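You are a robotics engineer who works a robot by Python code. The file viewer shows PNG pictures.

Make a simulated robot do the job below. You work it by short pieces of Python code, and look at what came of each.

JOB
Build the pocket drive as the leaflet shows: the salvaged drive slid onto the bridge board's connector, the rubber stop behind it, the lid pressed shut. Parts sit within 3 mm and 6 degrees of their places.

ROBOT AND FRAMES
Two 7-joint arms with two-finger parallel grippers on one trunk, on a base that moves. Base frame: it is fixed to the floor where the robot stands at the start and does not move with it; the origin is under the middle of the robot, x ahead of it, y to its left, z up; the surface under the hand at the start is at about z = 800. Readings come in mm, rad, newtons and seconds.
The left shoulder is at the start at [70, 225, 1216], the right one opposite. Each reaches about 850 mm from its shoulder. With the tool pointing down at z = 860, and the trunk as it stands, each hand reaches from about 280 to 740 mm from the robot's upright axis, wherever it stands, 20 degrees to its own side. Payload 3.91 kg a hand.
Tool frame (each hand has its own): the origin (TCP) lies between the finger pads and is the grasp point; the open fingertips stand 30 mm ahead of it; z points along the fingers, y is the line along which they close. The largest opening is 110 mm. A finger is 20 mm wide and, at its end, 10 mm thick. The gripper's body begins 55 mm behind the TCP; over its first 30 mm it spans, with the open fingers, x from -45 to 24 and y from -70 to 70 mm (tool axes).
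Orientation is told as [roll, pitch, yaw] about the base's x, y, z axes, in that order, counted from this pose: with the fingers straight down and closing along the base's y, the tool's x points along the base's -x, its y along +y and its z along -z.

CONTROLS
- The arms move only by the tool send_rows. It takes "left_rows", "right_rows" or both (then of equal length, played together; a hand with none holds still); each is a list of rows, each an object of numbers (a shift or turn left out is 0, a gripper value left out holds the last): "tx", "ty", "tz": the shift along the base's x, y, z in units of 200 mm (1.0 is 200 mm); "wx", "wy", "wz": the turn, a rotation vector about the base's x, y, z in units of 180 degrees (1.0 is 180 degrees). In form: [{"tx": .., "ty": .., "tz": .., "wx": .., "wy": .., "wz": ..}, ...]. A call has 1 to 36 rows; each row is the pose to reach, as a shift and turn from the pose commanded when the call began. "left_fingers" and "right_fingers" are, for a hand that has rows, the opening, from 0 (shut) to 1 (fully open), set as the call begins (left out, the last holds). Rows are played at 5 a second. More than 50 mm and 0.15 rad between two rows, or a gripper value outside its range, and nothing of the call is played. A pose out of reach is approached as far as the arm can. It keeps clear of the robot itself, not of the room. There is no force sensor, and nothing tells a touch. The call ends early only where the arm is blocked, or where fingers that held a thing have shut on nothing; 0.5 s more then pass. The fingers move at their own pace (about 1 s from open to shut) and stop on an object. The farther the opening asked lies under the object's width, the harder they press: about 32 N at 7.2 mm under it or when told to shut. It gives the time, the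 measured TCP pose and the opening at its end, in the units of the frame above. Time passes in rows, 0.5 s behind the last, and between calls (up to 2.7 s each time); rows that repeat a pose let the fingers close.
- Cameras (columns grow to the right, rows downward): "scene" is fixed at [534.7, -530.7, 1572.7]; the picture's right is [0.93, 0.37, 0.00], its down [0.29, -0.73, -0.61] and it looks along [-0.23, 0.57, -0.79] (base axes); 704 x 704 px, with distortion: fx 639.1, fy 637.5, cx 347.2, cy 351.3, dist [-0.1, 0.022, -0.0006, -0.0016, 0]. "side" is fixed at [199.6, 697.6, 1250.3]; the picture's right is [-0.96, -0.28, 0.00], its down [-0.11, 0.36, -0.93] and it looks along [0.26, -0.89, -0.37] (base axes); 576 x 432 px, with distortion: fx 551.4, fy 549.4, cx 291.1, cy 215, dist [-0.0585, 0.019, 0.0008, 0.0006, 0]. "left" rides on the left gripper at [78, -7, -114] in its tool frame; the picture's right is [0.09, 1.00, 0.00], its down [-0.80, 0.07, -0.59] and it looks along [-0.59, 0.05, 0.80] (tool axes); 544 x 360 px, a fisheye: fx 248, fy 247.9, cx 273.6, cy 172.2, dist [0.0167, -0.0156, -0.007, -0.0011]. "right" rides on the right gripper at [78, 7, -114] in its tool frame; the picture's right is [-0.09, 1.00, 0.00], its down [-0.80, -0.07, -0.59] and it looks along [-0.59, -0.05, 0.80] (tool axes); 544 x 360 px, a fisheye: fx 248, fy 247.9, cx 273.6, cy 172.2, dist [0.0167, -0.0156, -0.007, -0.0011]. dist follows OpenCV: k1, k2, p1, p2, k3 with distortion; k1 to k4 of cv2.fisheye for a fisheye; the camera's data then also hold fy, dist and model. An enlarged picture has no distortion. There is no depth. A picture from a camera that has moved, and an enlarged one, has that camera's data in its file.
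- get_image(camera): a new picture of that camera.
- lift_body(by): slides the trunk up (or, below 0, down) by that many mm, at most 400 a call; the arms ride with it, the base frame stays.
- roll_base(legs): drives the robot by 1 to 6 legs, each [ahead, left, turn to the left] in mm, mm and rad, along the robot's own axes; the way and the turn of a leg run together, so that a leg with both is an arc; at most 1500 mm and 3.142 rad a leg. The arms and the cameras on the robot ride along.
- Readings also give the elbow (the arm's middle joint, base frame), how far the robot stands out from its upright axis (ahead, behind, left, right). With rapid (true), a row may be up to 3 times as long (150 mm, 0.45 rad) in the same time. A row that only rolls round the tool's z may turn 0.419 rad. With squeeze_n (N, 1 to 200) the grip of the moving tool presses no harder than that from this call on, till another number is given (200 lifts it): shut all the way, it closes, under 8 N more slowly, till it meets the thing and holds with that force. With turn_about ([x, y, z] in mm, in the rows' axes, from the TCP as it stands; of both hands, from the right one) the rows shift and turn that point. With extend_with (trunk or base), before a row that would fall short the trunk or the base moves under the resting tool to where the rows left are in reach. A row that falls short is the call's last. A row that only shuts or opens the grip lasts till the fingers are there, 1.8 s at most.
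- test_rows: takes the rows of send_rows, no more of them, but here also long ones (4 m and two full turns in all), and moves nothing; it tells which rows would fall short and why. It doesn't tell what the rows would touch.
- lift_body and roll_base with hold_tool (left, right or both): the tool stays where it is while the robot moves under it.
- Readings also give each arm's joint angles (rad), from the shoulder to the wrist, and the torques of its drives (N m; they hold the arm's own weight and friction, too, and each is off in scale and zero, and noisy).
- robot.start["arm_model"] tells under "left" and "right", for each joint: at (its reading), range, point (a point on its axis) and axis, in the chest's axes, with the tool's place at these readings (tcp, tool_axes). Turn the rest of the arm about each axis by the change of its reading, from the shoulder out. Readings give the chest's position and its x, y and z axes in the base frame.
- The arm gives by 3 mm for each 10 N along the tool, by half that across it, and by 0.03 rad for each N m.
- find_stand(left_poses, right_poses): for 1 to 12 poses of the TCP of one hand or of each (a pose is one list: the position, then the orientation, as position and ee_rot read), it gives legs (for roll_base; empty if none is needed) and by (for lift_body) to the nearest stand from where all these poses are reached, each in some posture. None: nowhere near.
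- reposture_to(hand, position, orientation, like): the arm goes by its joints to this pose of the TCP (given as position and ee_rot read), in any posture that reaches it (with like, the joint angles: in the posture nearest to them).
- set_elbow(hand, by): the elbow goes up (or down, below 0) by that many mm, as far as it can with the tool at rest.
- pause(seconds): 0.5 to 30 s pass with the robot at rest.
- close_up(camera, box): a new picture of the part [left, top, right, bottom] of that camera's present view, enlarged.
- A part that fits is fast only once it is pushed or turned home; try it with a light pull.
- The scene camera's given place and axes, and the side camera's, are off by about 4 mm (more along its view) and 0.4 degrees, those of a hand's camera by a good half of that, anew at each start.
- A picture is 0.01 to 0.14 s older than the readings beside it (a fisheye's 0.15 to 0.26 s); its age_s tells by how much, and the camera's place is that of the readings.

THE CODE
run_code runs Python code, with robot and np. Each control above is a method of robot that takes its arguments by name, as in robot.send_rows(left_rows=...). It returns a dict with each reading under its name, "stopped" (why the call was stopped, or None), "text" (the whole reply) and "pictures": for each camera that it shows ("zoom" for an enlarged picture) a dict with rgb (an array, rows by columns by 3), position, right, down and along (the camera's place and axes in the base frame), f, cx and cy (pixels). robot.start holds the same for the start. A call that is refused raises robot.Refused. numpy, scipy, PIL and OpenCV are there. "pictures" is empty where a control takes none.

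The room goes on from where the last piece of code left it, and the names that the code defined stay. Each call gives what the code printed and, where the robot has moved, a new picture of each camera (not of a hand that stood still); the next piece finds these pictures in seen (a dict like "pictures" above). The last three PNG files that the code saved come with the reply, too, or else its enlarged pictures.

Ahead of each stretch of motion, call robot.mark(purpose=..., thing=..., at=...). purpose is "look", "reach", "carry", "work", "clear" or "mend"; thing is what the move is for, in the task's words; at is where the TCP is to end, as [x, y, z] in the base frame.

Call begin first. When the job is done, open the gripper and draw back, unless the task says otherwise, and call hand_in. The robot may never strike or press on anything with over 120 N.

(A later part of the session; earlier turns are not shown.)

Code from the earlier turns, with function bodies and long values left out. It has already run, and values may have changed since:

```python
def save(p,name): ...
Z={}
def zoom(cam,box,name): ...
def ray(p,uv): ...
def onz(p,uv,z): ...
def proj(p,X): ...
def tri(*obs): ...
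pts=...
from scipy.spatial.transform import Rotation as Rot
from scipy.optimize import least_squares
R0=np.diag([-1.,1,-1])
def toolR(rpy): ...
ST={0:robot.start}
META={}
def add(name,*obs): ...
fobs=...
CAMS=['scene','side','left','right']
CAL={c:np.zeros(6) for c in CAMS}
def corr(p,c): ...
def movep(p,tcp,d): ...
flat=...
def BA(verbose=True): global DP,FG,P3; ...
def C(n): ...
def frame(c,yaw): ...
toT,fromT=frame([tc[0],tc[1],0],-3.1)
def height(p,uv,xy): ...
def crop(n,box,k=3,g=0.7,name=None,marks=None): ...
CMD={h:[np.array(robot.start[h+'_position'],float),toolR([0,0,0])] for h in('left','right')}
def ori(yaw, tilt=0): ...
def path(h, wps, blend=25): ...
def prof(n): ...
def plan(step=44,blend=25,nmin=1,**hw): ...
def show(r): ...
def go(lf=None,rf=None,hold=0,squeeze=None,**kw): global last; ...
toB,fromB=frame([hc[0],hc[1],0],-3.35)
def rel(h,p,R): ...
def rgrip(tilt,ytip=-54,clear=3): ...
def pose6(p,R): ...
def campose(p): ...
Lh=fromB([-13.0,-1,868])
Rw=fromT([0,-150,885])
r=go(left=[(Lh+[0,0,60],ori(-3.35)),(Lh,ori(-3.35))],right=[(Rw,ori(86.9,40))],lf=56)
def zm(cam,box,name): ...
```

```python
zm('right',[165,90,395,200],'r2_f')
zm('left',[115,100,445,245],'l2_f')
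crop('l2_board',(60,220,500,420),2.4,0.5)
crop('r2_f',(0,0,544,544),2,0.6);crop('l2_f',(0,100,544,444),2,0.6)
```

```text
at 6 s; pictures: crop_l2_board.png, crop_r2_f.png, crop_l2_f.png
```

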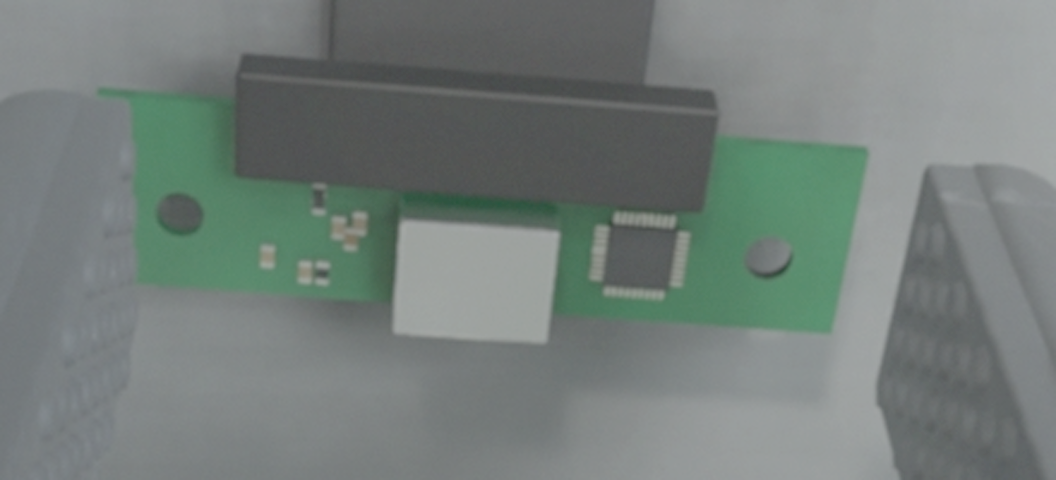

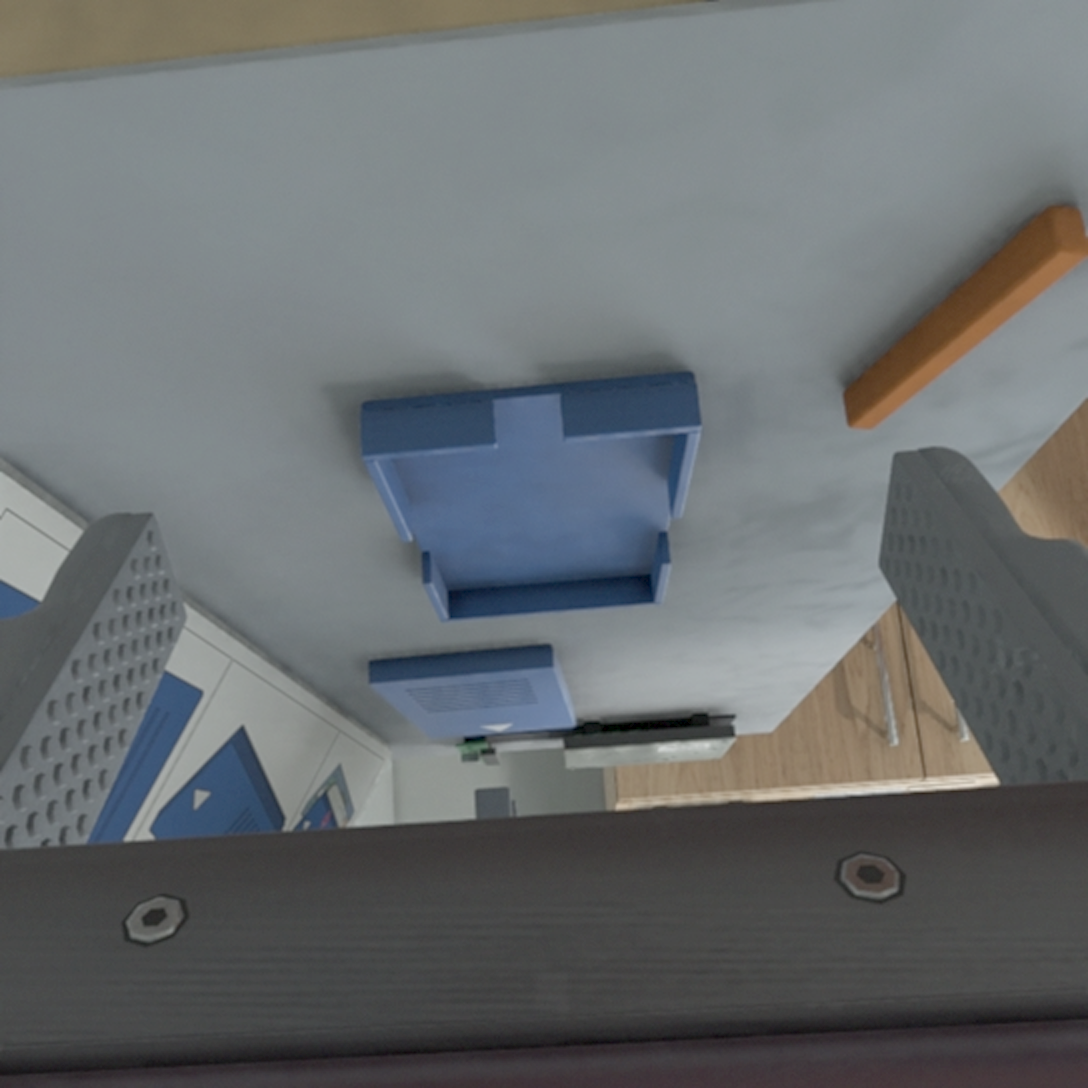

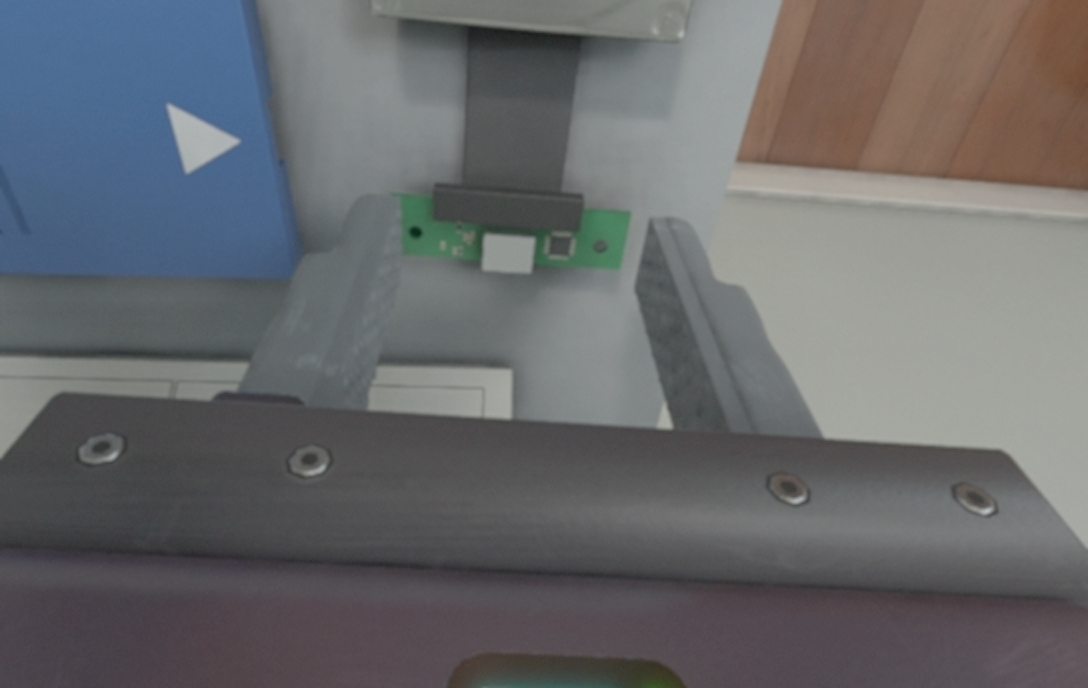

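```python
def uc(uv,box,k): return tuple((np.array(uv)+0.5)/k-0.5+box[:2])
u=lambda *uv:('l2_board',uc(uv,np.array([60,220]),2.4))
add('hole-y',('l2_board2',(74,291)),u(180,213));add('hole+y',('l2_board2',(451,320)),u(769,257))
add('pcb-x+y',('l2_board2',(515,251)));add('pcb+x+y',('l2_board2',(492,367.5)));add('pcb-x-y',u(96,93))
add('con-x-y',('l2_board2',(110,202)));add('con-x+y',('l2_board2',(419,226)));add('con+x-y',('l2_board2',(109,267)));add('con+x+y',('l2_board2',(411,290)))
add('usb-x-y',('l2_board2',(214,295)));add('usb-x+y',('l2_board2',(317,302)));add('usb+x-y',('l2_board2',(210,368)));add('usb+x+y',('l2_board2',(310,374)))
add('scr5',('l2_board',(473,33)));add('drv+x+y',('l2_board',(490,57)));add('drv+x-y',('l2_board',(76,20)))
u=lambda *uv:('l2_f',uc(uv,np.array([0,100]),2))
add('arrow_tip',u(242,141));add('arrow-x',u(166,102));add('arrow+x',u(187,175))
add('tray_+x-y',('r2_tray',(47,229)));add('tray_-x-y',('r2_tray',(492,192)));add('tray_+x+y',('r2_tray',(152,446)));add('tray_-x+y',('r2_tray',(440,423)))
ub=lambda *uv:uc(uv,np.array([60,220]),2.4);ul=lambda *uv:uc(uv,np.array([0,100]),2);ur=lambda *uv:uc(uv,np.array([0,0]),2)
fobs+=[('d2_lf',(278,199),'left','tip',-1,-1),('d2_lf',(331,210),'left','tip',1,-1),('d2_lf',(195,69),'left','b2',1,1),('d2_lf',(238,33),'left','b1',1,1),
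('d2_lf',(117,98),'left','scr',-1,1),('d2_lf',(149,104),'left','scr',1,1),
('d_lf',(253,38),'left','b2',1,1),('d_lf',(302,30),'left','b1',1,1),('d_lf',(407,12),'left','b1',1,-1),('d_lf',(444,5),'left','b2',1,-1),
('d_rf',(326,58),'right','b2',1,1),('d_rf',(342,54),'right','b1',1,1),('d_rf',(380,39),'right','b1',1,-1),('d_rf',(394,34),'right','b2',1,-1),
('d2_rf',(177,111),'right','b2',-1,-1),('d2_rf',(229,117),'right','b1',-1,-1),('d2_rf',(355,128),'right','b1',-1,1),('d2_rf',(408,132),'right','b2',-1,1),
('d2_rf',(124,367),'right','tip',1,-1),('d2_rf',(391,385),'right','tip',-1,1),('d2_rf',(401,402),'right','tip',1,1),
('s2_lf',(358,250),'left','scr',1,-1),('s2_lf',(417,270),'left','scr',-1,-1),
('l2_board',ub(132,101),'left','tip',1,-1),('l2_board',ub(927,164),'left','tip',1,1),('l2_board',ub(876,395),'left','tip',-1,1),
('l2_f',ul(102,448),'left','b2',1,-1),('l2_f',ul(310,460),'left','b1',1,-1),('l2_f',ul(789,488),'left','b1',1,1),('l2_f',ul(976,499),'left','b2',1,1),
('r2_f',ur(154,918),'right','b1',1,-1),('r2_f',ur(871,875),'right','b1',1,1),
('r2_f',ur(154,513),'right','tip',1,-1),('r2_f',ur(187,620),'right','tip',-1,-1),('r2_f',ur(893,452),'right','tip',1,1),('r2_f',ur(878,565),'right','tip',-1,1)]
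def orth(M):
    U,_,V=np.linalg.svd(M);return U@V
MN={'left':(np.array([78,-7,-114.]),orth(np.array([[.09,1,0],[-.8,.07,-.59],[-.592,.052,.804]]).T)),'right':(np.array([78,7,-114.]),orth(np.array([[-.09,1,0],[-.8,-.07,-.59],[-.592,-.052,.804]]).T))}
rv=lambda v:Rot.from_rotvec(np.asarray(v)*1e-3).as_matrix()
def mount(h,c): return MN[h][0]+MN[h][1]@c[:3],MN[h][1]@rv(c[3:])
def handcam(p,h,T,c=None):
    m,M=mount(h,CAL[h] if c is None else c);q=dict(p);q['position']=T[0]+T[1]@m;q['right'],q['down'],q['along']=(T[1]@M).T;return q
def toolpt(kind,sx,sy,w,fg):
    return np.array({'tip':[sx*fg[7],sy*(w/2+fg[8]),30],'scr':[sx*fg[0],sy*(w/2+fg[1]),fg[2]],'b1':[sx*fg[3],sy*fg[4],fg[6]],'b2':[sx*fg[3],sy*fg[5],fg[6]]}[kind])
FG=np.array([5.5,16,-48.5,20,27,50,-58,10,0])
def BA(verbose=True):
    global P3,TP,FG
    names=[k for k in pts if len(pts[k])>=2]
    hp=sorted({META[n] for k in names for n,_ in pts[k] if META[n][0] in('left','right')}|{(o[2],META[o[0]][1]) for o in fobs})
    X0=np.array([P3[k] if k in P3 else tri(*[(corr(Z[n],CAL[META[n][0]]),uv) for n,uv in pts[k]])[0] for k in names])
    x0=np.concatenate([np.concatenate([CAL[c] for c in CAMS]),np.zeros(6*len(hp)),FG,X0.ravel()])
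    bypic={}
    for i,k in enumerate(names):
        for n,uv in pts[k]: bypic.setdefault(n,[]).append((i,uv))
    given={META[n]:campose(Z[n]) for n in Z if META[n] in hp and n[:3] not in('l23','l34')}
    def unpack(x):
        cal={c:x[6*i:6*i+6] for i,c in enumerate(CAMS)}
        dp={h:x[24+6*i:30+6*i] for i,h in enumerate(hp)}
        tp={(h,s):(np.array(ST[s][h+'_position'])+d[:3],rv(d[3:])@toolR(ST[s][h+'_ee_rot'])) for (h,s),d in dp.items()}
        o=24+6*len(hp)
        return cal,dp,tp,x[o:o+9],x[o+9:].reshape(-1,3)
    def res(x,lab=None):
        cal,dp,tp,fg,X=unpack(x);r=[];cc={}
        def cam(n):
            if n not in cc:
                c,s=META[n];cc[n]=handcam(Z[n],c,tp[(c,s)],cal[c]) if c in MN else corr(Z[n],cal[c])
            return cc[n]
        for n,l in bypic.items():
            e=(proj(cam(n),X[[i for i,_ in l]])-np.array([uv for _,uv in l]));r.append(e.ravel())
            if lab is not None: lab+= [(n,names[i],ee) for (i,_),ee in zip(l,e)]
        for n,uv,h,kind,sx,sy in fobs:
            s=META[n][1];T=tp[(h,s)]
            e=proj(cam(n),T[0]+T[1]@toolpt(kind,sx,sy,ST[s][h+'_gripper_width'],fg))[0]-uv
            r.append(e/(1.5 if kind=='tip' else 1.0))
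            if lab is not None: lab.append((n,kind,e))
        for c in CAMS: r.append(cal[c]/(np.array([3,3,5,5,5,5]) if c in('scene','side') else np.array([1.7,1.7,2.5,4,4,4])))
        for h in hp:
            r.append(dp[h]/np.array([.7,.7,.7,2,2,2]))
            if h in given:
                T=tp[h];r.append((T[0]+T[1]@MN[h[0]][0]-given[h][0])/1.2);r.append(Rot.from_matrix(T[1]@MN[h[0]][1]@given[h][1].T).as_rotvec()/.003)
        for g in flat:
            z=X[[names.index(k) for k in g if k in names],2]; r.append((z-z.mean())/0.2)
        r.append([(fg[7]-10)/.3,fg[8]/.4])
        return np.concatenate(r)
    s=least_squares(res,x0,loss='soft_l1',f_scale=2)
    cal,DP,TP,FG,X=unpack(s.x);CAL.update(cal);P3=dict(zip(names,X))
    lab=[];res(s.x,lab)
    print('cost',s.cost,len(s.fun)-len(s.x),'FG',FG)
    for c in CAMS: print(c,CAL[c])
    for h in DP: print(h,DP[h],TP[h][0],Rot.from_matrix(TP[h][1]@R0).as_euler('xyz',degrees=True))
    if verbose:
        for k in names: print(k,P3[k])
    print([l for l in lab if np.linalg.norm(l[2])>2.5])
def C(n):
    c,s=META[n]
    if c in MN: return handcam(Z[n],c,TP.get((c,s),(np.array(ST[s][c+'_position']),toolR(ST[s][c+'_ee_rot']))))
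    return corr(Z[n],CAL[c])
BA()
```

```text
cost 90.49795340176551 304 FG [  5.52  16.63 -48.27  23.15  25.15  45.8  -63.94   9.74   0.67]
scene [ 3.49  1.94 -2.18  0.87 -2.82 -2.59]
side [ 1.18 -0.56 -5.04 -1.07  0.02  0.21]
left [-1.95  1.18  3.23  0.94  0.83  2.54]
right [-1.72 -0.34 -0.22  4.64 -2.66 -0.85]
('left', 0) [ 0.1  -0.11 -1.02 -1.27 -0.14  0.56] [ 539.6   234.29 1136.28] [ 0.04 -0.01 -0.03]
('left', 2) [ 0.14  0.09 -0.33  4.18 -1.31 -1.19] [553.24 171.99 867.27] [ 0.36 -0.29 -3.51]
('right', 0) [-0.01  1.75  1.13  0.71 -1.34  0.51] [ 409.79 -169.85 1117.63] [ 0.04  0.04 -0.03]
('right', 2) [ 0.47 -1.04 -1.12  0.3  -0.75  0.47] [ 480.67 -330.64  885.18] [  0.23 -39.96  86.29]
tray_-x+y [ 453.75 -114.78  813.7 ]
tray_+x+y [ 530.49 -118.52  813.44]
tray_-x-y [ 446.34 -246.    813.82]
tray_+x-y [ 523.15 -250.22  813.52]
pin-x [ 459.43 -236.65  807.94]
pin+x [ 511.19 -239.51  807.97]
arrow_tip [539.85 100.54 810.76]
arrow-x [530.65  84.37 810.87]
arrow+x [548.99  84.29 810.8 ]
lid-x+y [498.78 106.94 810.31]
lid+x+y [580.45 106.83 810.34]
lid-x-y [498.94 -29.82 810.47]
lid+x-y [580.4  -29.99 810.36]
hole+y [567.74 195.23 811.06]
hole-y [564.58 143.39 811.  ]
pcb-x+y [557.46 202.74 810.91]
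pcb+x+y [575.27 201.83 810.94]
pcb-x-y [553.52 136.97 810.87]
pcb+x-y [571.34 136.05 810.91]
con-x+y [552.13 189.05 815.08]
con+x+y [561.05 188.69 815.23]
con-x-y [549.5  149.36 815.34]
con+x-y [558.6  148.87 815.37]
usb-x+y [562.87 176.28 816.41]
usb+x+y [573.48 175.71 816.72]
usb-x-y [561.85 162.78 816.59]
usb+x-y [572.69 162.12 816.76]
drv-x+y [412.81 213.24 818.37]
drv+x+y [511.97 207.33 818.41]
drv-x-y [408.62 144.5  818.24]
drv+x-y [507.94 138.06 818.37]
scr1 [448.05 200.99 819.25]
scr2 [419.33 172.54 819.31]
scr3 [415.51 149.47 819.54]
scr4 [416.59 210.06 819.11]
scr5 [508.33 203.8  818.59]
scr6 [504.47 141.56 818.51]
[('d_lf', 'tip', array([ 2.82, -1.19])), ('d2_lf', 'tip', array([-2.07,  1.56]))]
at 6 s; pictures: none, as the robot has not moved
```

```python
for h in MN: CMD[h]=[TP[(h,2)][0].copy(),TP[(h,2)][1].copy()]
hc=(P3['hole+y']+P3['hole-y'])/2
toB,fromB=frame([hc[0],hc[1],0],-3.45)
BM={k:toB(P3[k])-[0,0,810.95] for k in P3 if k[:3] in('hol','pcb','con','usb')}
print(BM)
g=fromB([-13.5,-1,841.9])
robot.mark(purpose='reach',thing='bridge board',at=list(map(float,g)))
r=go(left=[(g,ori(-3.45))],step=12);ST[3]=r
zm('side',[105,310,195,380],'d3');zm('left',[215,100,335,200],'l3');zm('scene',[485,280,565,360],'s3')
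```

```text
{'hole+y': array([ 0.02, 25.97,  0.11]), 'hole-y': array([ -0.02, -25.97,   0.05]), 'pcb-x+y': array([-10.7 ,  32.85,  -0.04]), 'pcb+x+y': array([ 7.14, 33.01, -0.01]), 'pcb-x-y': array([-10.67, -33.04,  -0.08]), 'pcb+x-y': array([  7.17, -32.89,  -0.04]), 'con-x+y': array([-15.2 ,  18.86,   4.13]), 'con+x+y': array([-6.27, 19.04,  4.28]), 'con-x-y': array([-15.43, -20.91,   4.39]), 'con+x-y': array([ -6.32, -20.85,   4.42]), 'usb-x+y': array([-3.7 ,  6.76,  5.46]), 'usb+x+y': array([6.91, 6.83, 5.77]), 'usb-x-y': array([-3.91, -6.78,  5.64]), 'usb+x-y': array([ 6.95, -6.78,  5.81])}
t 7.3 stopped None
left [553.6, 168.0, 842.7] err [ 0.97 -1.12  0.8 ] mrad [-7.8   3.48 -1.77] w 55.9 
   q [1.702, 0.827, -2.168, 1.372, -1.089, 0.187, 2.073] tq [15.58, -2.36, 9.7, -2.24, 0.24, 0.08, 0.18]
right [480.5, -330.0, 886.1] err [-0.17  0.64  0.92] mrad [-1.25  1.58  8.18] w 110.3 
   q [1.731, 1.026, -2.194, 1.854, -0.536, 0.4, 0.941] tq [12.98, -1.12, 7.05, 0.48, 1.09, 0.33, 0.0]
chest [24.3, -178.5, 1216.9]
at 7 s; pictures: scene, left, side, d3.png, l3.png, s3.png
```

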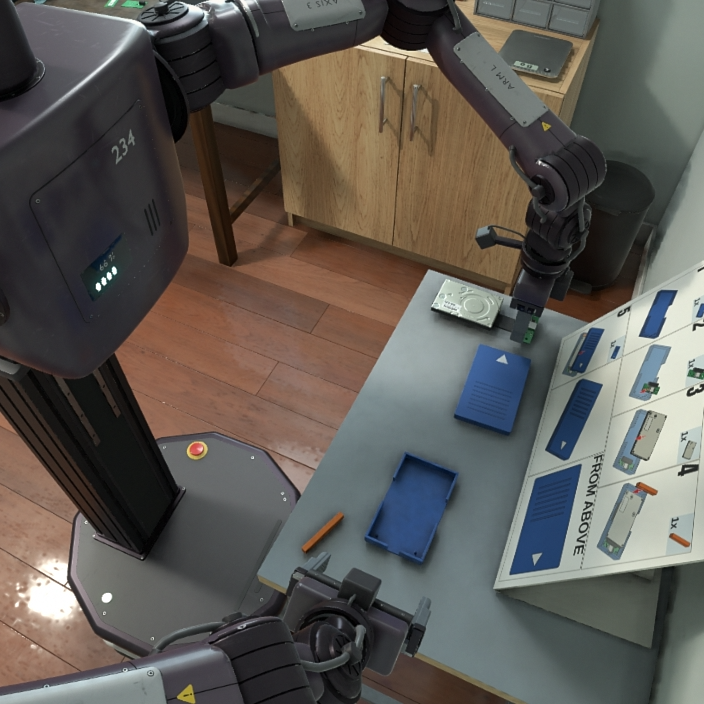

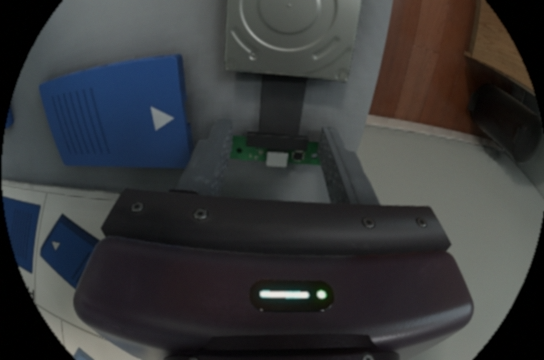

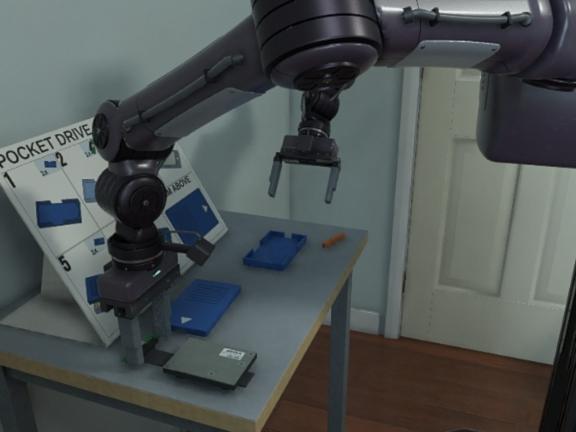

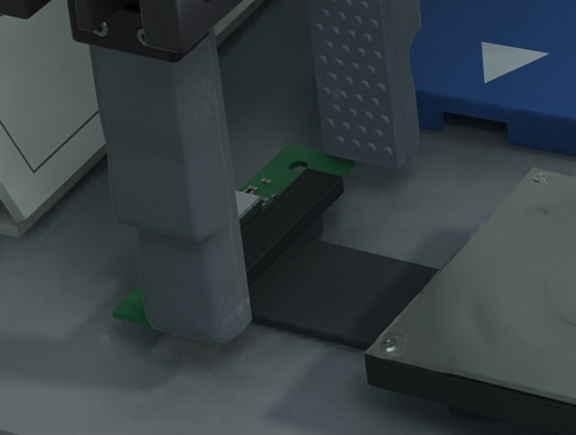

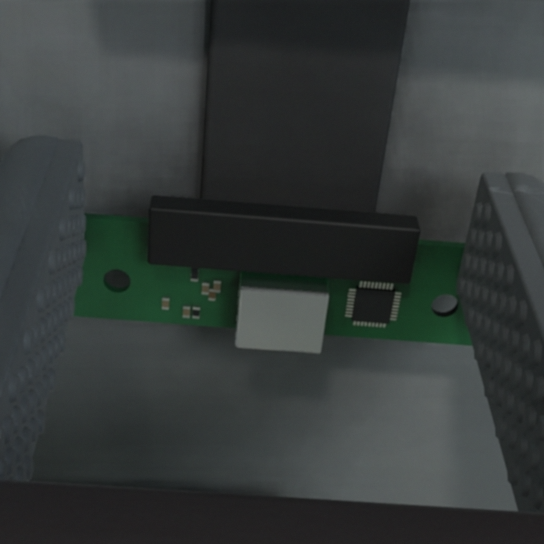

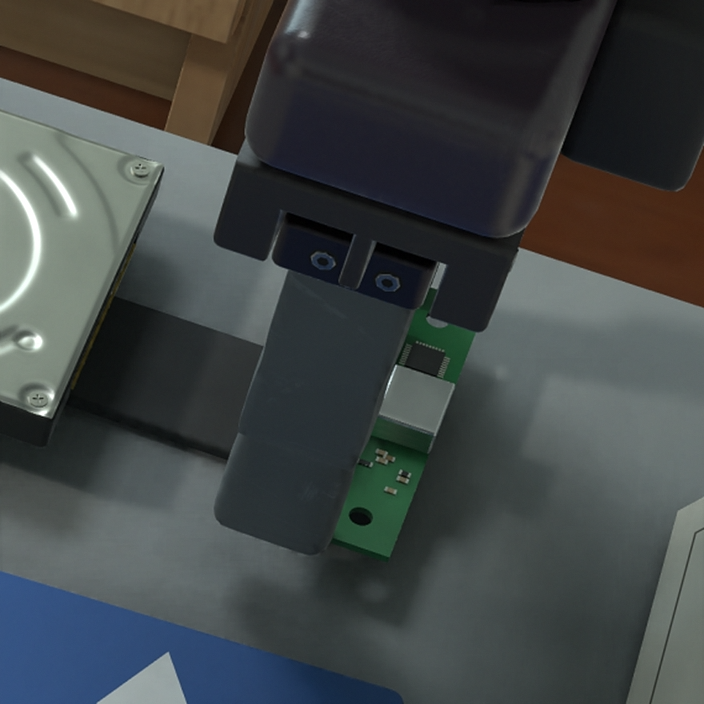

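```python
def fitpose(h,s,wobs=(),hobs=()):
    # wobs: (pic,uv,worldpoint) in the hand's camera; hobs: (pic,uv,kind,sx,sy) of the hand from other cameras
    p0=np.array(ST[s][h+'_position']);Rr=toolR(ST[s][h+'_ee_rot']);w=ST[s][h+'_gripper_width']
    def res(d):
        T=(p0+d[:3],rv(d[3:])@Rr);r=[]
        for n,uv,X in wobs:r.append(proj(handcam(Z[n],h,T),X)[0]-uv)
        for n,uv,k,sx,sy in hobs:r.append(proj(C(n),T[0]+T[1]@toolpt(k,sx,sy,w,FG))[0]-uv)
        r.append(d/np.array([.9,.9,.9,2.5,2.5,2.5]));return np.concatenate(r)
    o=least_squares(res,np.zeros(6),loss='soft_l1',f_scale=2);d=o.x;TP[(h,s)]=(p0+d[:3],rv(d[3:])@Rr)
    print(h,'pose',TP[(h,s)][0],Rot.from_matrix(TP[(h,s)][1]@R0).as_euler('xyz',degrees=True),'d',d,'res',o.fun[:-6].round(1));return TP[(h,s)]
T=fitpose('left',3,[('l3',uv,P3[k]) for k,uv in {'hole-y':(117,280),'hole+y':(445,305),'con-x-y':(149,208),'con-x+y':(419,230),'con+x-y':(147,263),'con+x+y':(411,284),'usb-x-y':(239,286),'usb-x+y':(328,293),'usb+x-y':(235,348),'usb+x+y':(322,353)}.items()],
 [('d3',(324,153),'tip',-1,-1),('d3',(396,168),'tip',1,-1),('s3',(322,261),'scr',1,-1),('s3',(387,283),'scr',-1,-1),('d3',(99,28),'scr',-1,1)])
print(toB(T[0]+30*T[1][:,2])-[0,0,810.95])
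```

```text
left pose [552.23 168.33 842.37] [-0.36  0.32 -3.5 ] d [-1.37  0.33 -0.33  1.91  2.45  0.98] res [-0.7  0.2 -0.1  0.5 -0.7 -1.   0.8 -0.9  0.4 -1.2  0.  -2.2  0.8  0.9  0.9  1.2 -0.2 -1.3 -0.8 -0.3  1.7  0.7  4.   2.4  0.3 -0.2 -0.1 -0.6  0.8
  0.6]
[-14.02  -2.01   1.43]
at 7 s; pictures: none, as the robot has not moved
```

```python
def nudge(h,d,dr=(0,0,0)): return (CMD[h][0]+np.array(d,float),Rot.from_rotvec(np.radians(dr)).as_matrix()@CMD[h][1])
def grip(h,w,n=None,rows=1):
    global last
    a={h+'_rows':[dict(tx=0.0)]*rows,h+'_fingers':w/110}
    if n:a['squeeze_n']=n
    last=robot.send_rows(**a);show(last);return last
go(left=[nudge('left',[0.2,0.7,-0.8],(0.25,-0.2,0))])
r=grip('left',0,18);ST[4]=r
zm('left',[215,100,335,200],'l4');zm('side',[105,310,195,380],'d4')
```

```text
t 7.7 stopped None
left [554.3, 168.4, 841.4] err [ 1.47 -1.42  0.3 ] mrad [-12.28   4.98  -1.79] w 55.9 
   q [1.7, 0.827, -2.168, 1.37, -1.087, 0.187, 2.072] tq [16.23, -1.35, 9.32, -2.4, 0.06, -0.01, 0.15]
right [480.4, -330.0, 886.1] err [-0.27  0.64  0.92] mrad [-1.25  1.58  8.18] w 110.3 
   q [1.731, 1.026, -2.194, 1.854, -0.536, 0.4, 0.941] tq [13.28, -0.91, 7.25, 0.71, 1.08, 0.34, -0.02]
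chest [24.1, -178.6, 1216.9]
t 9.1 stopped None
left [554.8, 168.3, 841.8] err [ 1.97 -1.52  0.7 ] mrad [-3.25  5.43  0.22] w 39.4 
   q [1.698, 0.824, -2.168, 1.368, -1.091, 0.182, 2.072] tq [15.53, -1.45, 8.46, -2.36, -0.03, -0.12, 0.18]
right [481.7, -331.4, 885.7] err [ 1.03 -0.76  0.52] mrad [-1.25  1.58  8.18] w 110.3 
   q [1.731, 1.025, -2.194, 1.852, -0.536, 0.4, 0.941] tq [12.8, -1.23, 7.57, 0.5, 1.08, 0.32, -0.01]
chest [24.0, -178.8, 1216.9]
at 9 s; pictures: scene, left, side, l4.png, d4.png
```

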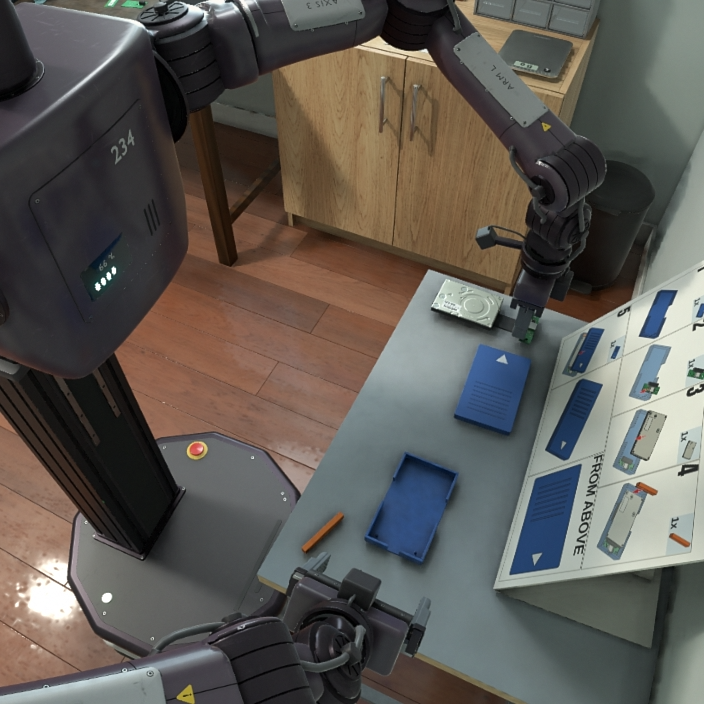

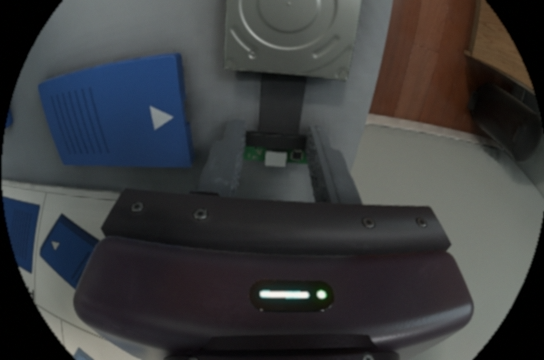

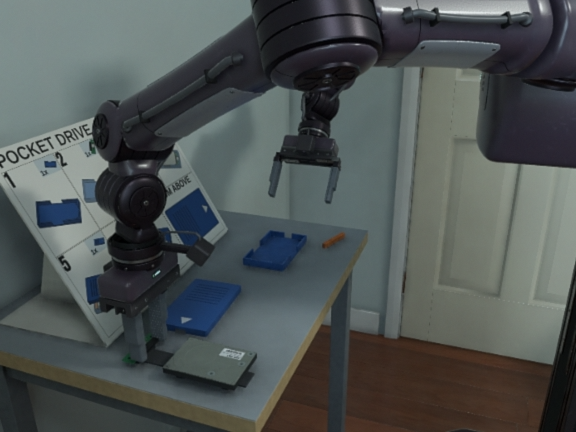

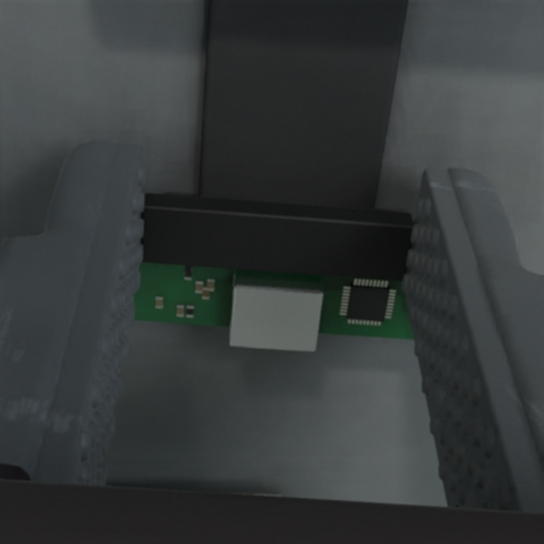

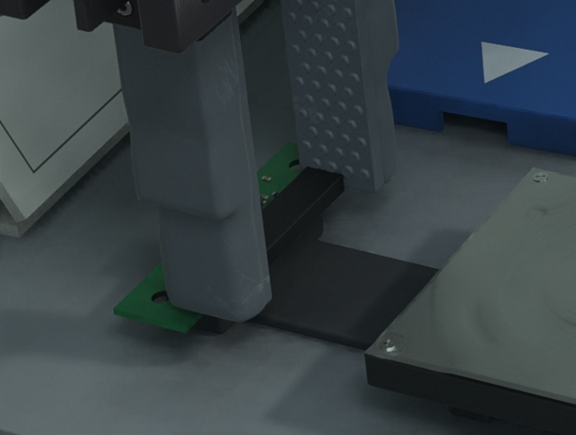

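```python
tc=np.mean([P3[k] for k in flat[0]],0)
v=P3['tray_-x+y']+P3['tray_+x+y']-P3['tray_-x-y']-P3['tray_+x-y'];ty=-np.degrees(np.arctan2(v[0],v[1]));print(tc,ty)
toT,fromT=frame([tc[0],tc[1],0],ty)
print([toT(P3[k]) for k in flat[0]+flat[1]])
CMD['left'][1]=rv([-6,4,0])@CMD['left'][1];CMD['left'][0]=CMD['left'][0]+[0.3,-1,0.3]
g=fromT([-1,-42.3,851])
robot.mark(purpose='carry',thing='bridge board',at=list(map(float,fromT([-1,-42.3,834]))))
p=CMD['left'][0]
r=go(left=[(p+[0,0,45],ori(-3.45)),(g+[0,0,35],ori(ty-90)),(g,ori(ty-90))],blend=18);ST[5]=r
zm('left',[190,45,360,205],'l5');zm('side',[245,205,325,270],'d5');zm('scene',[355,495,440,580],'s5')
```

```text
[ 488.43 -182.38  813.62] -3.2094346895352888
[array([-38.41,  65.55, 813.7 ]), array([ 38.41,  66.12, 813.44]), array([-38.46, -65.87, 813.82]), array([ 38.46, -65.79, 813.52]), array([-25.93, -55.81, 807.94]), array([ 25.92, -55.76, 807.97])]
t 13.1 stopped stopped in row 14 (left hand): the held thing left the tool; the commanded pose is now the measured one
left [485.9, -215.8, 882.7] err [ 0.83  8.76 31.7 ] mrad [ 2.   -0.07 38.81] w 0.1 
   q [1.785, 0.002, -2.079, 1.468, -1.086, 0.258, 1.459] tq [16.95, -0.11, 9.38, -3.28, 0.17, 0.1, 0.04]
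right [481.7, -331.9, 885.5] err [ 1.03 -1.26  0.32] mrad [0.79 2.22 9.82] w 110.3 
   q [1.731, 1.025, -2.194, 1.854, -0.536, 0.4, 0.942] tq [13.25, -1.25, 7.41, 0.51, 1.03, 0.29, 0.01]
chest [25.3, -180.5, 1216.4]
t: 13.1
left_position: [485.9, -215.8, 882.7]
left_ee_rot: [0.0, 0.002, -1.588]
left_gripper_width: 0.1
left_joint angles: [1.785, 0.002, -2.079, 1.468, -1.086, 0.258, 1.459]
left_joint torques: [16.95, -0.11, 9.38, -3.28, 0.17, 0.1, 0.04]
left_elbow: [386.0, 30.8, 1273.4]
right_position: [481.7, -331.9, 885.5]
right_ee_rot: [0.007, -0.698, 1.514]
right_gripper_width: 110.3
right_joint angles: [1.731, 1.025, -2.194, 1.854, -0.536, 0.4, 0.942]
right_joint torques: [13.25, -1.25, 7.41, 0.51, 1.03, 0.29, 0.01]
right_elbow: [258.5, -651.7, 1230.1]
left joints allow a turn about the tool's z of: [4.887, -1.745]
trunk travel left (down, up): [-711.0, 229.0]
robot x, y, heading: [20.2, -179.1, 0.003]
stands out: [532.0, 265.0, 288.0, 553.0]
chest position: [25.3, -180.5, 1216.4]
chest axes: [[1.0, -0.0003, -0.0043], [0.0003, 1.0, 0.0014], [0.0043, -0.0014, 1.0]]
stopped in row 14 (left hand): the held thing left the tool; the commanded pose is now the measured one
at 13 s; pictures: scene, left, side, l5.png, d5.png, s5.png
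```

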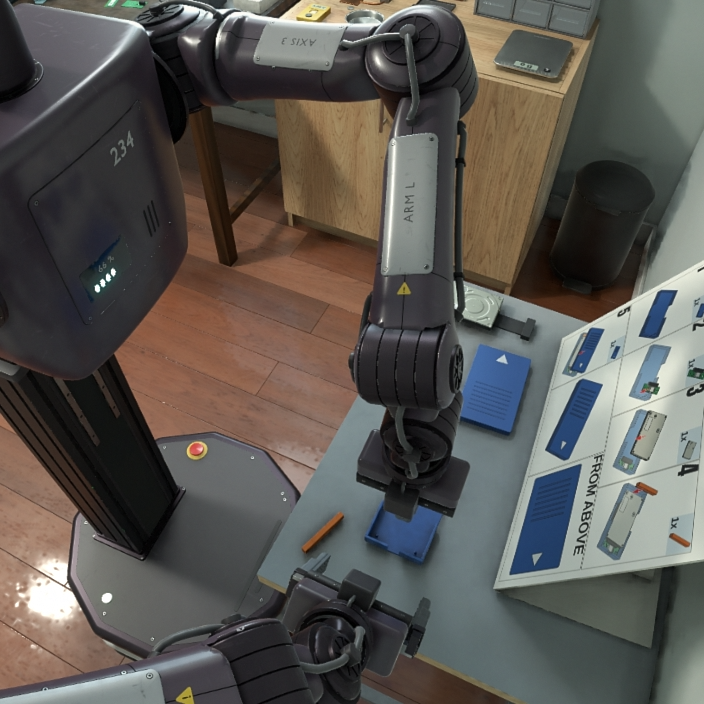

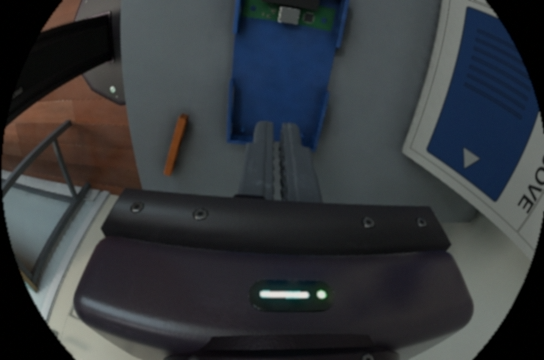

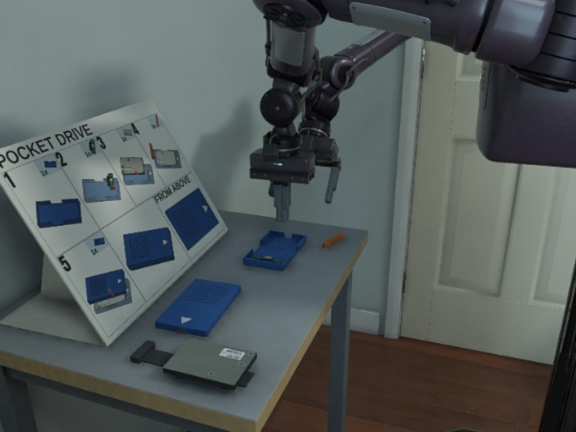

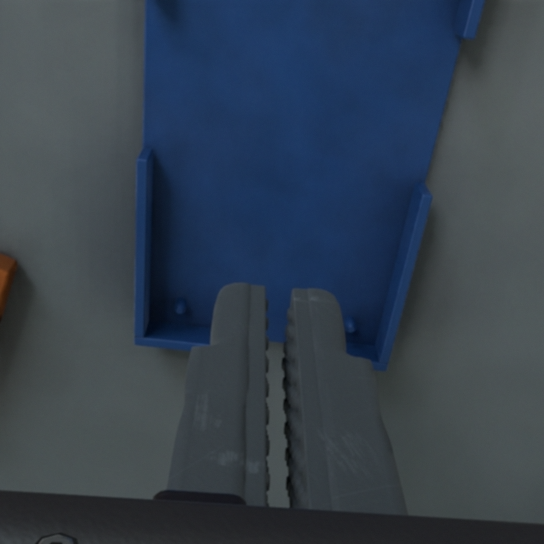

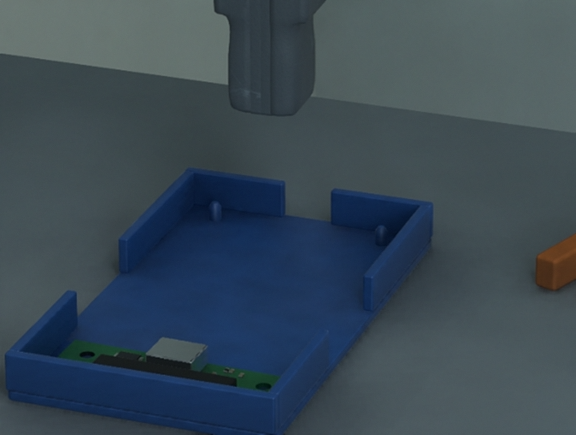

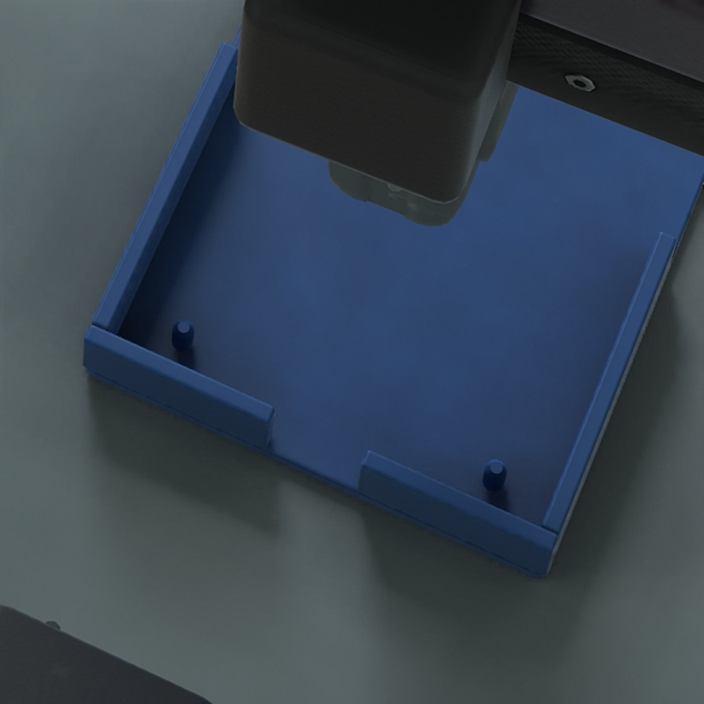

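```python
zm('left',[225,0,355,70],'l5b');zm('side',[235,235,295,280],'d5b');zm('right',[245,110,325,170],'r5')
crop('l5b',(0,0,544,544),2,0.6);crop('d5b',(0,0,576,435),2,0.6);crop('r5',(0,0,544,544),2,0.6)
```

```text
at 13 s; pictures: crop_l5b.png, crop_d5b.png, crop_r5.png
```

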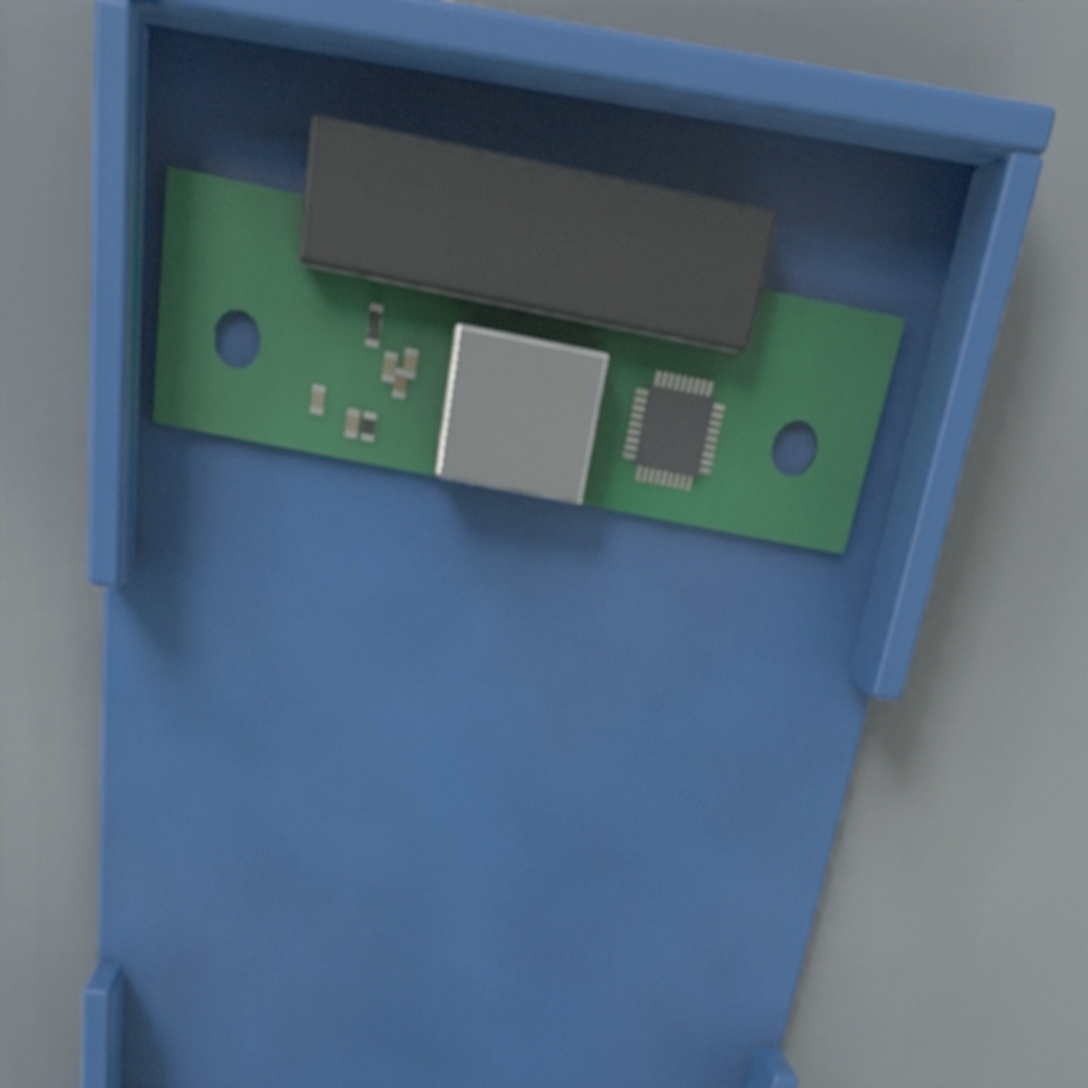

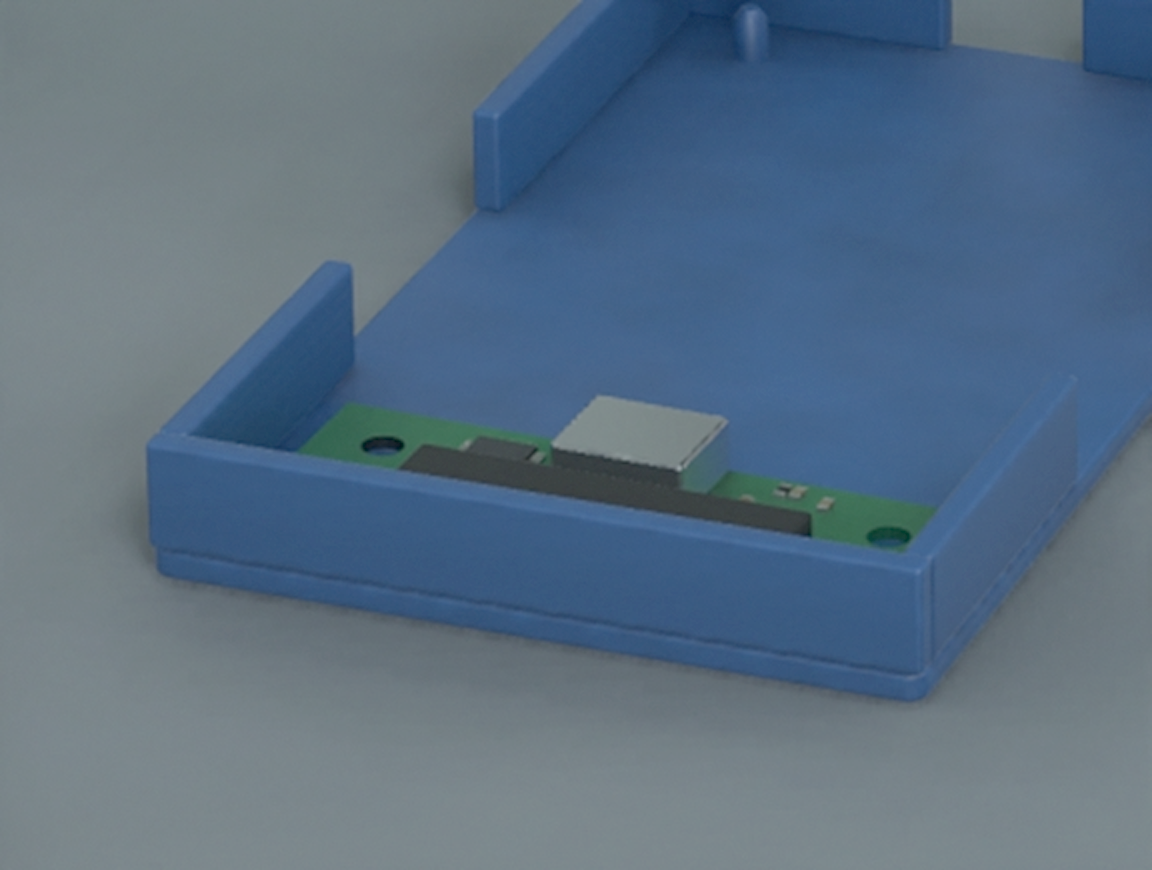

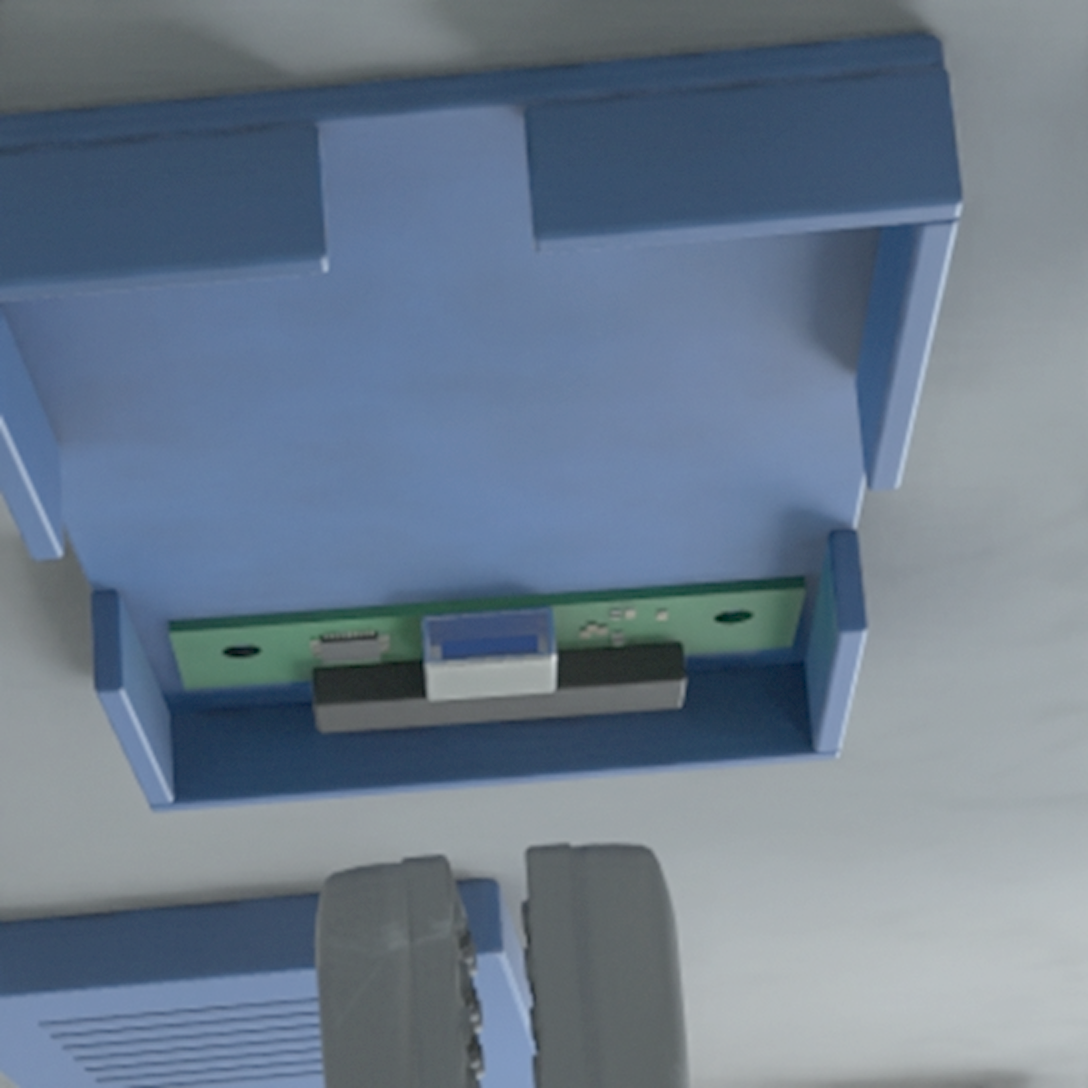

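```python
ZT=tc[2]
h2=lambda *uv:tuple((np.array(uv)+.5)/2-.5)
print('pins',toT(onz(C('s5'),[(184,327),(497,466)],807.95)))
print('rear',toT(onz(C('d5b'),[h2(146,442),h2(922,568)],ZT)))
TT=lambda x,y,z=0:fromT([x,y,ZT+z])
fitpose('left',5,[('l5b',h2(1056,107),TT(38.5,66)),('l5b',h2(88,583),TT(-38.5,24)),('l5b',h2(901,700),TT(38.5,24)),('l5b',h2(83,988),TT(-38.5,-12.5)),('l5',(135,344),TT(-38.5,-66)),('l5',(386,371),TT(38.5,-66)),('l5',(432,195),TT(38.5,-12.5)),('l5',(180,311),TT(-26,-55.8,-5.65)),('l5',(351,329),TT(26,-55.8,-5.65))],[('s5',(581,83),'b1',-1,1)])
fitpose('right',5,[('r5',h2(963,202),TT(-38.5,-66)),('r5',h2(150,811),TT(38.5,66)),('r5',h2(838,758),TT(-38.5,66)),('r5',h2(93,690),TT(38.5,24)),('r5',h2(867,628),TT(-38.5,24)),('r5',h2(899,489),TT(-38.5,-12.5)),('r5',h2(33,560),TT(38.5,-12.5))])
ob={'hole-y':[('l5b',h2(237,339)),('r5',h2(733,617)),('d5b',h2(888,537))],'hole+y':[('l5b',h2(795,448)),('r5',h2(242,652)),('d5b',h2(382,445))],
'con-x-y':[('l5b',h2(312,115)),('r5',h2(683,708))],'con-x+y':[('l5b',h2(777,211)),('r5',h2(319,733))],'con+x-y':[('l5b',h2(301,262)),('r5',h2(688,677)),('d5b',h2(812,513))],'con+x+y':[('l5b',h2(749,351)),('r5',h2(313,704)),('d5b',h2(421,444))],
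'pcb+x-y':[('l5b',h2(153,421)),('r5',h2(805,588))],'pcb+x+y':[('l5b',h2(843,553)),('r5',h2(168,632)),('d5b',h2(349,403))]}
for k,v in ob.items():
    X,e=tri(*[(C(n),uv) for n,uv in v]);print(k,toT(X),np.array(e))
zm('right',[255,145,305,190],'r5f');crop('r5f',(0,0,544,544),2,0.6)
```

```text
pins [[-25.88 -55.92 807.95]
 [ 25.98 -55.68 807.95]]
rear [[ 38.56  66.41 813.62]
 [-38.22  66.   813.62]]
left pose [ 485.81 -216.53  883.1 ] [ -0.04   0.02 -91.15] d [-0.09 -0.73  0.4  -1.7   0.65 -2.93] res [ 0.3  1.4 -0.5 -0.4 -0.1 -0.5 -0.3  1.3 -1.1 -0.3  0.8 -0.5  0.8  1.7 -0.5 -2.1  0.3 -1.1 -0.2  0.3]
right pose [ 480.14 -332.68  885.67] [  0.44 -40.08  86.79] d [-1.56 -0.78  0.17  1.5   0.42  1.25] res [ 0.3  0.2  0.2  0.4 -0.   0.1  0.3  0.5  0.1  0.5  0.1 -0.9 -0.8 -0.8]
hole-y [-26.67  43.62 804.11] [0.14 0.17 0.26]
hole+y [ 25.25  42.   804.17] [0.16 0.19 0.23]
con-x-y [-21.36  58.81 808.74] [0.17 0.17]
con-x+y [ 18.51  57.62 808.7 ] [0.03 0.03]
con+x-y [-21.43  49.43 808.42] [0.18 0.44 0.31]
con+x+y [ 18.51  48.29 808.39] [0.16 0.21 0.2 ]
pcb+x-y [-34.    36.57 804.19] [0.01 0.01]
pcb+x+y [ 32.02  34.53 804.02] [0.12 0.11 0.14]
at 13 s; pictures: r5f.png, crop_r5f.png
```

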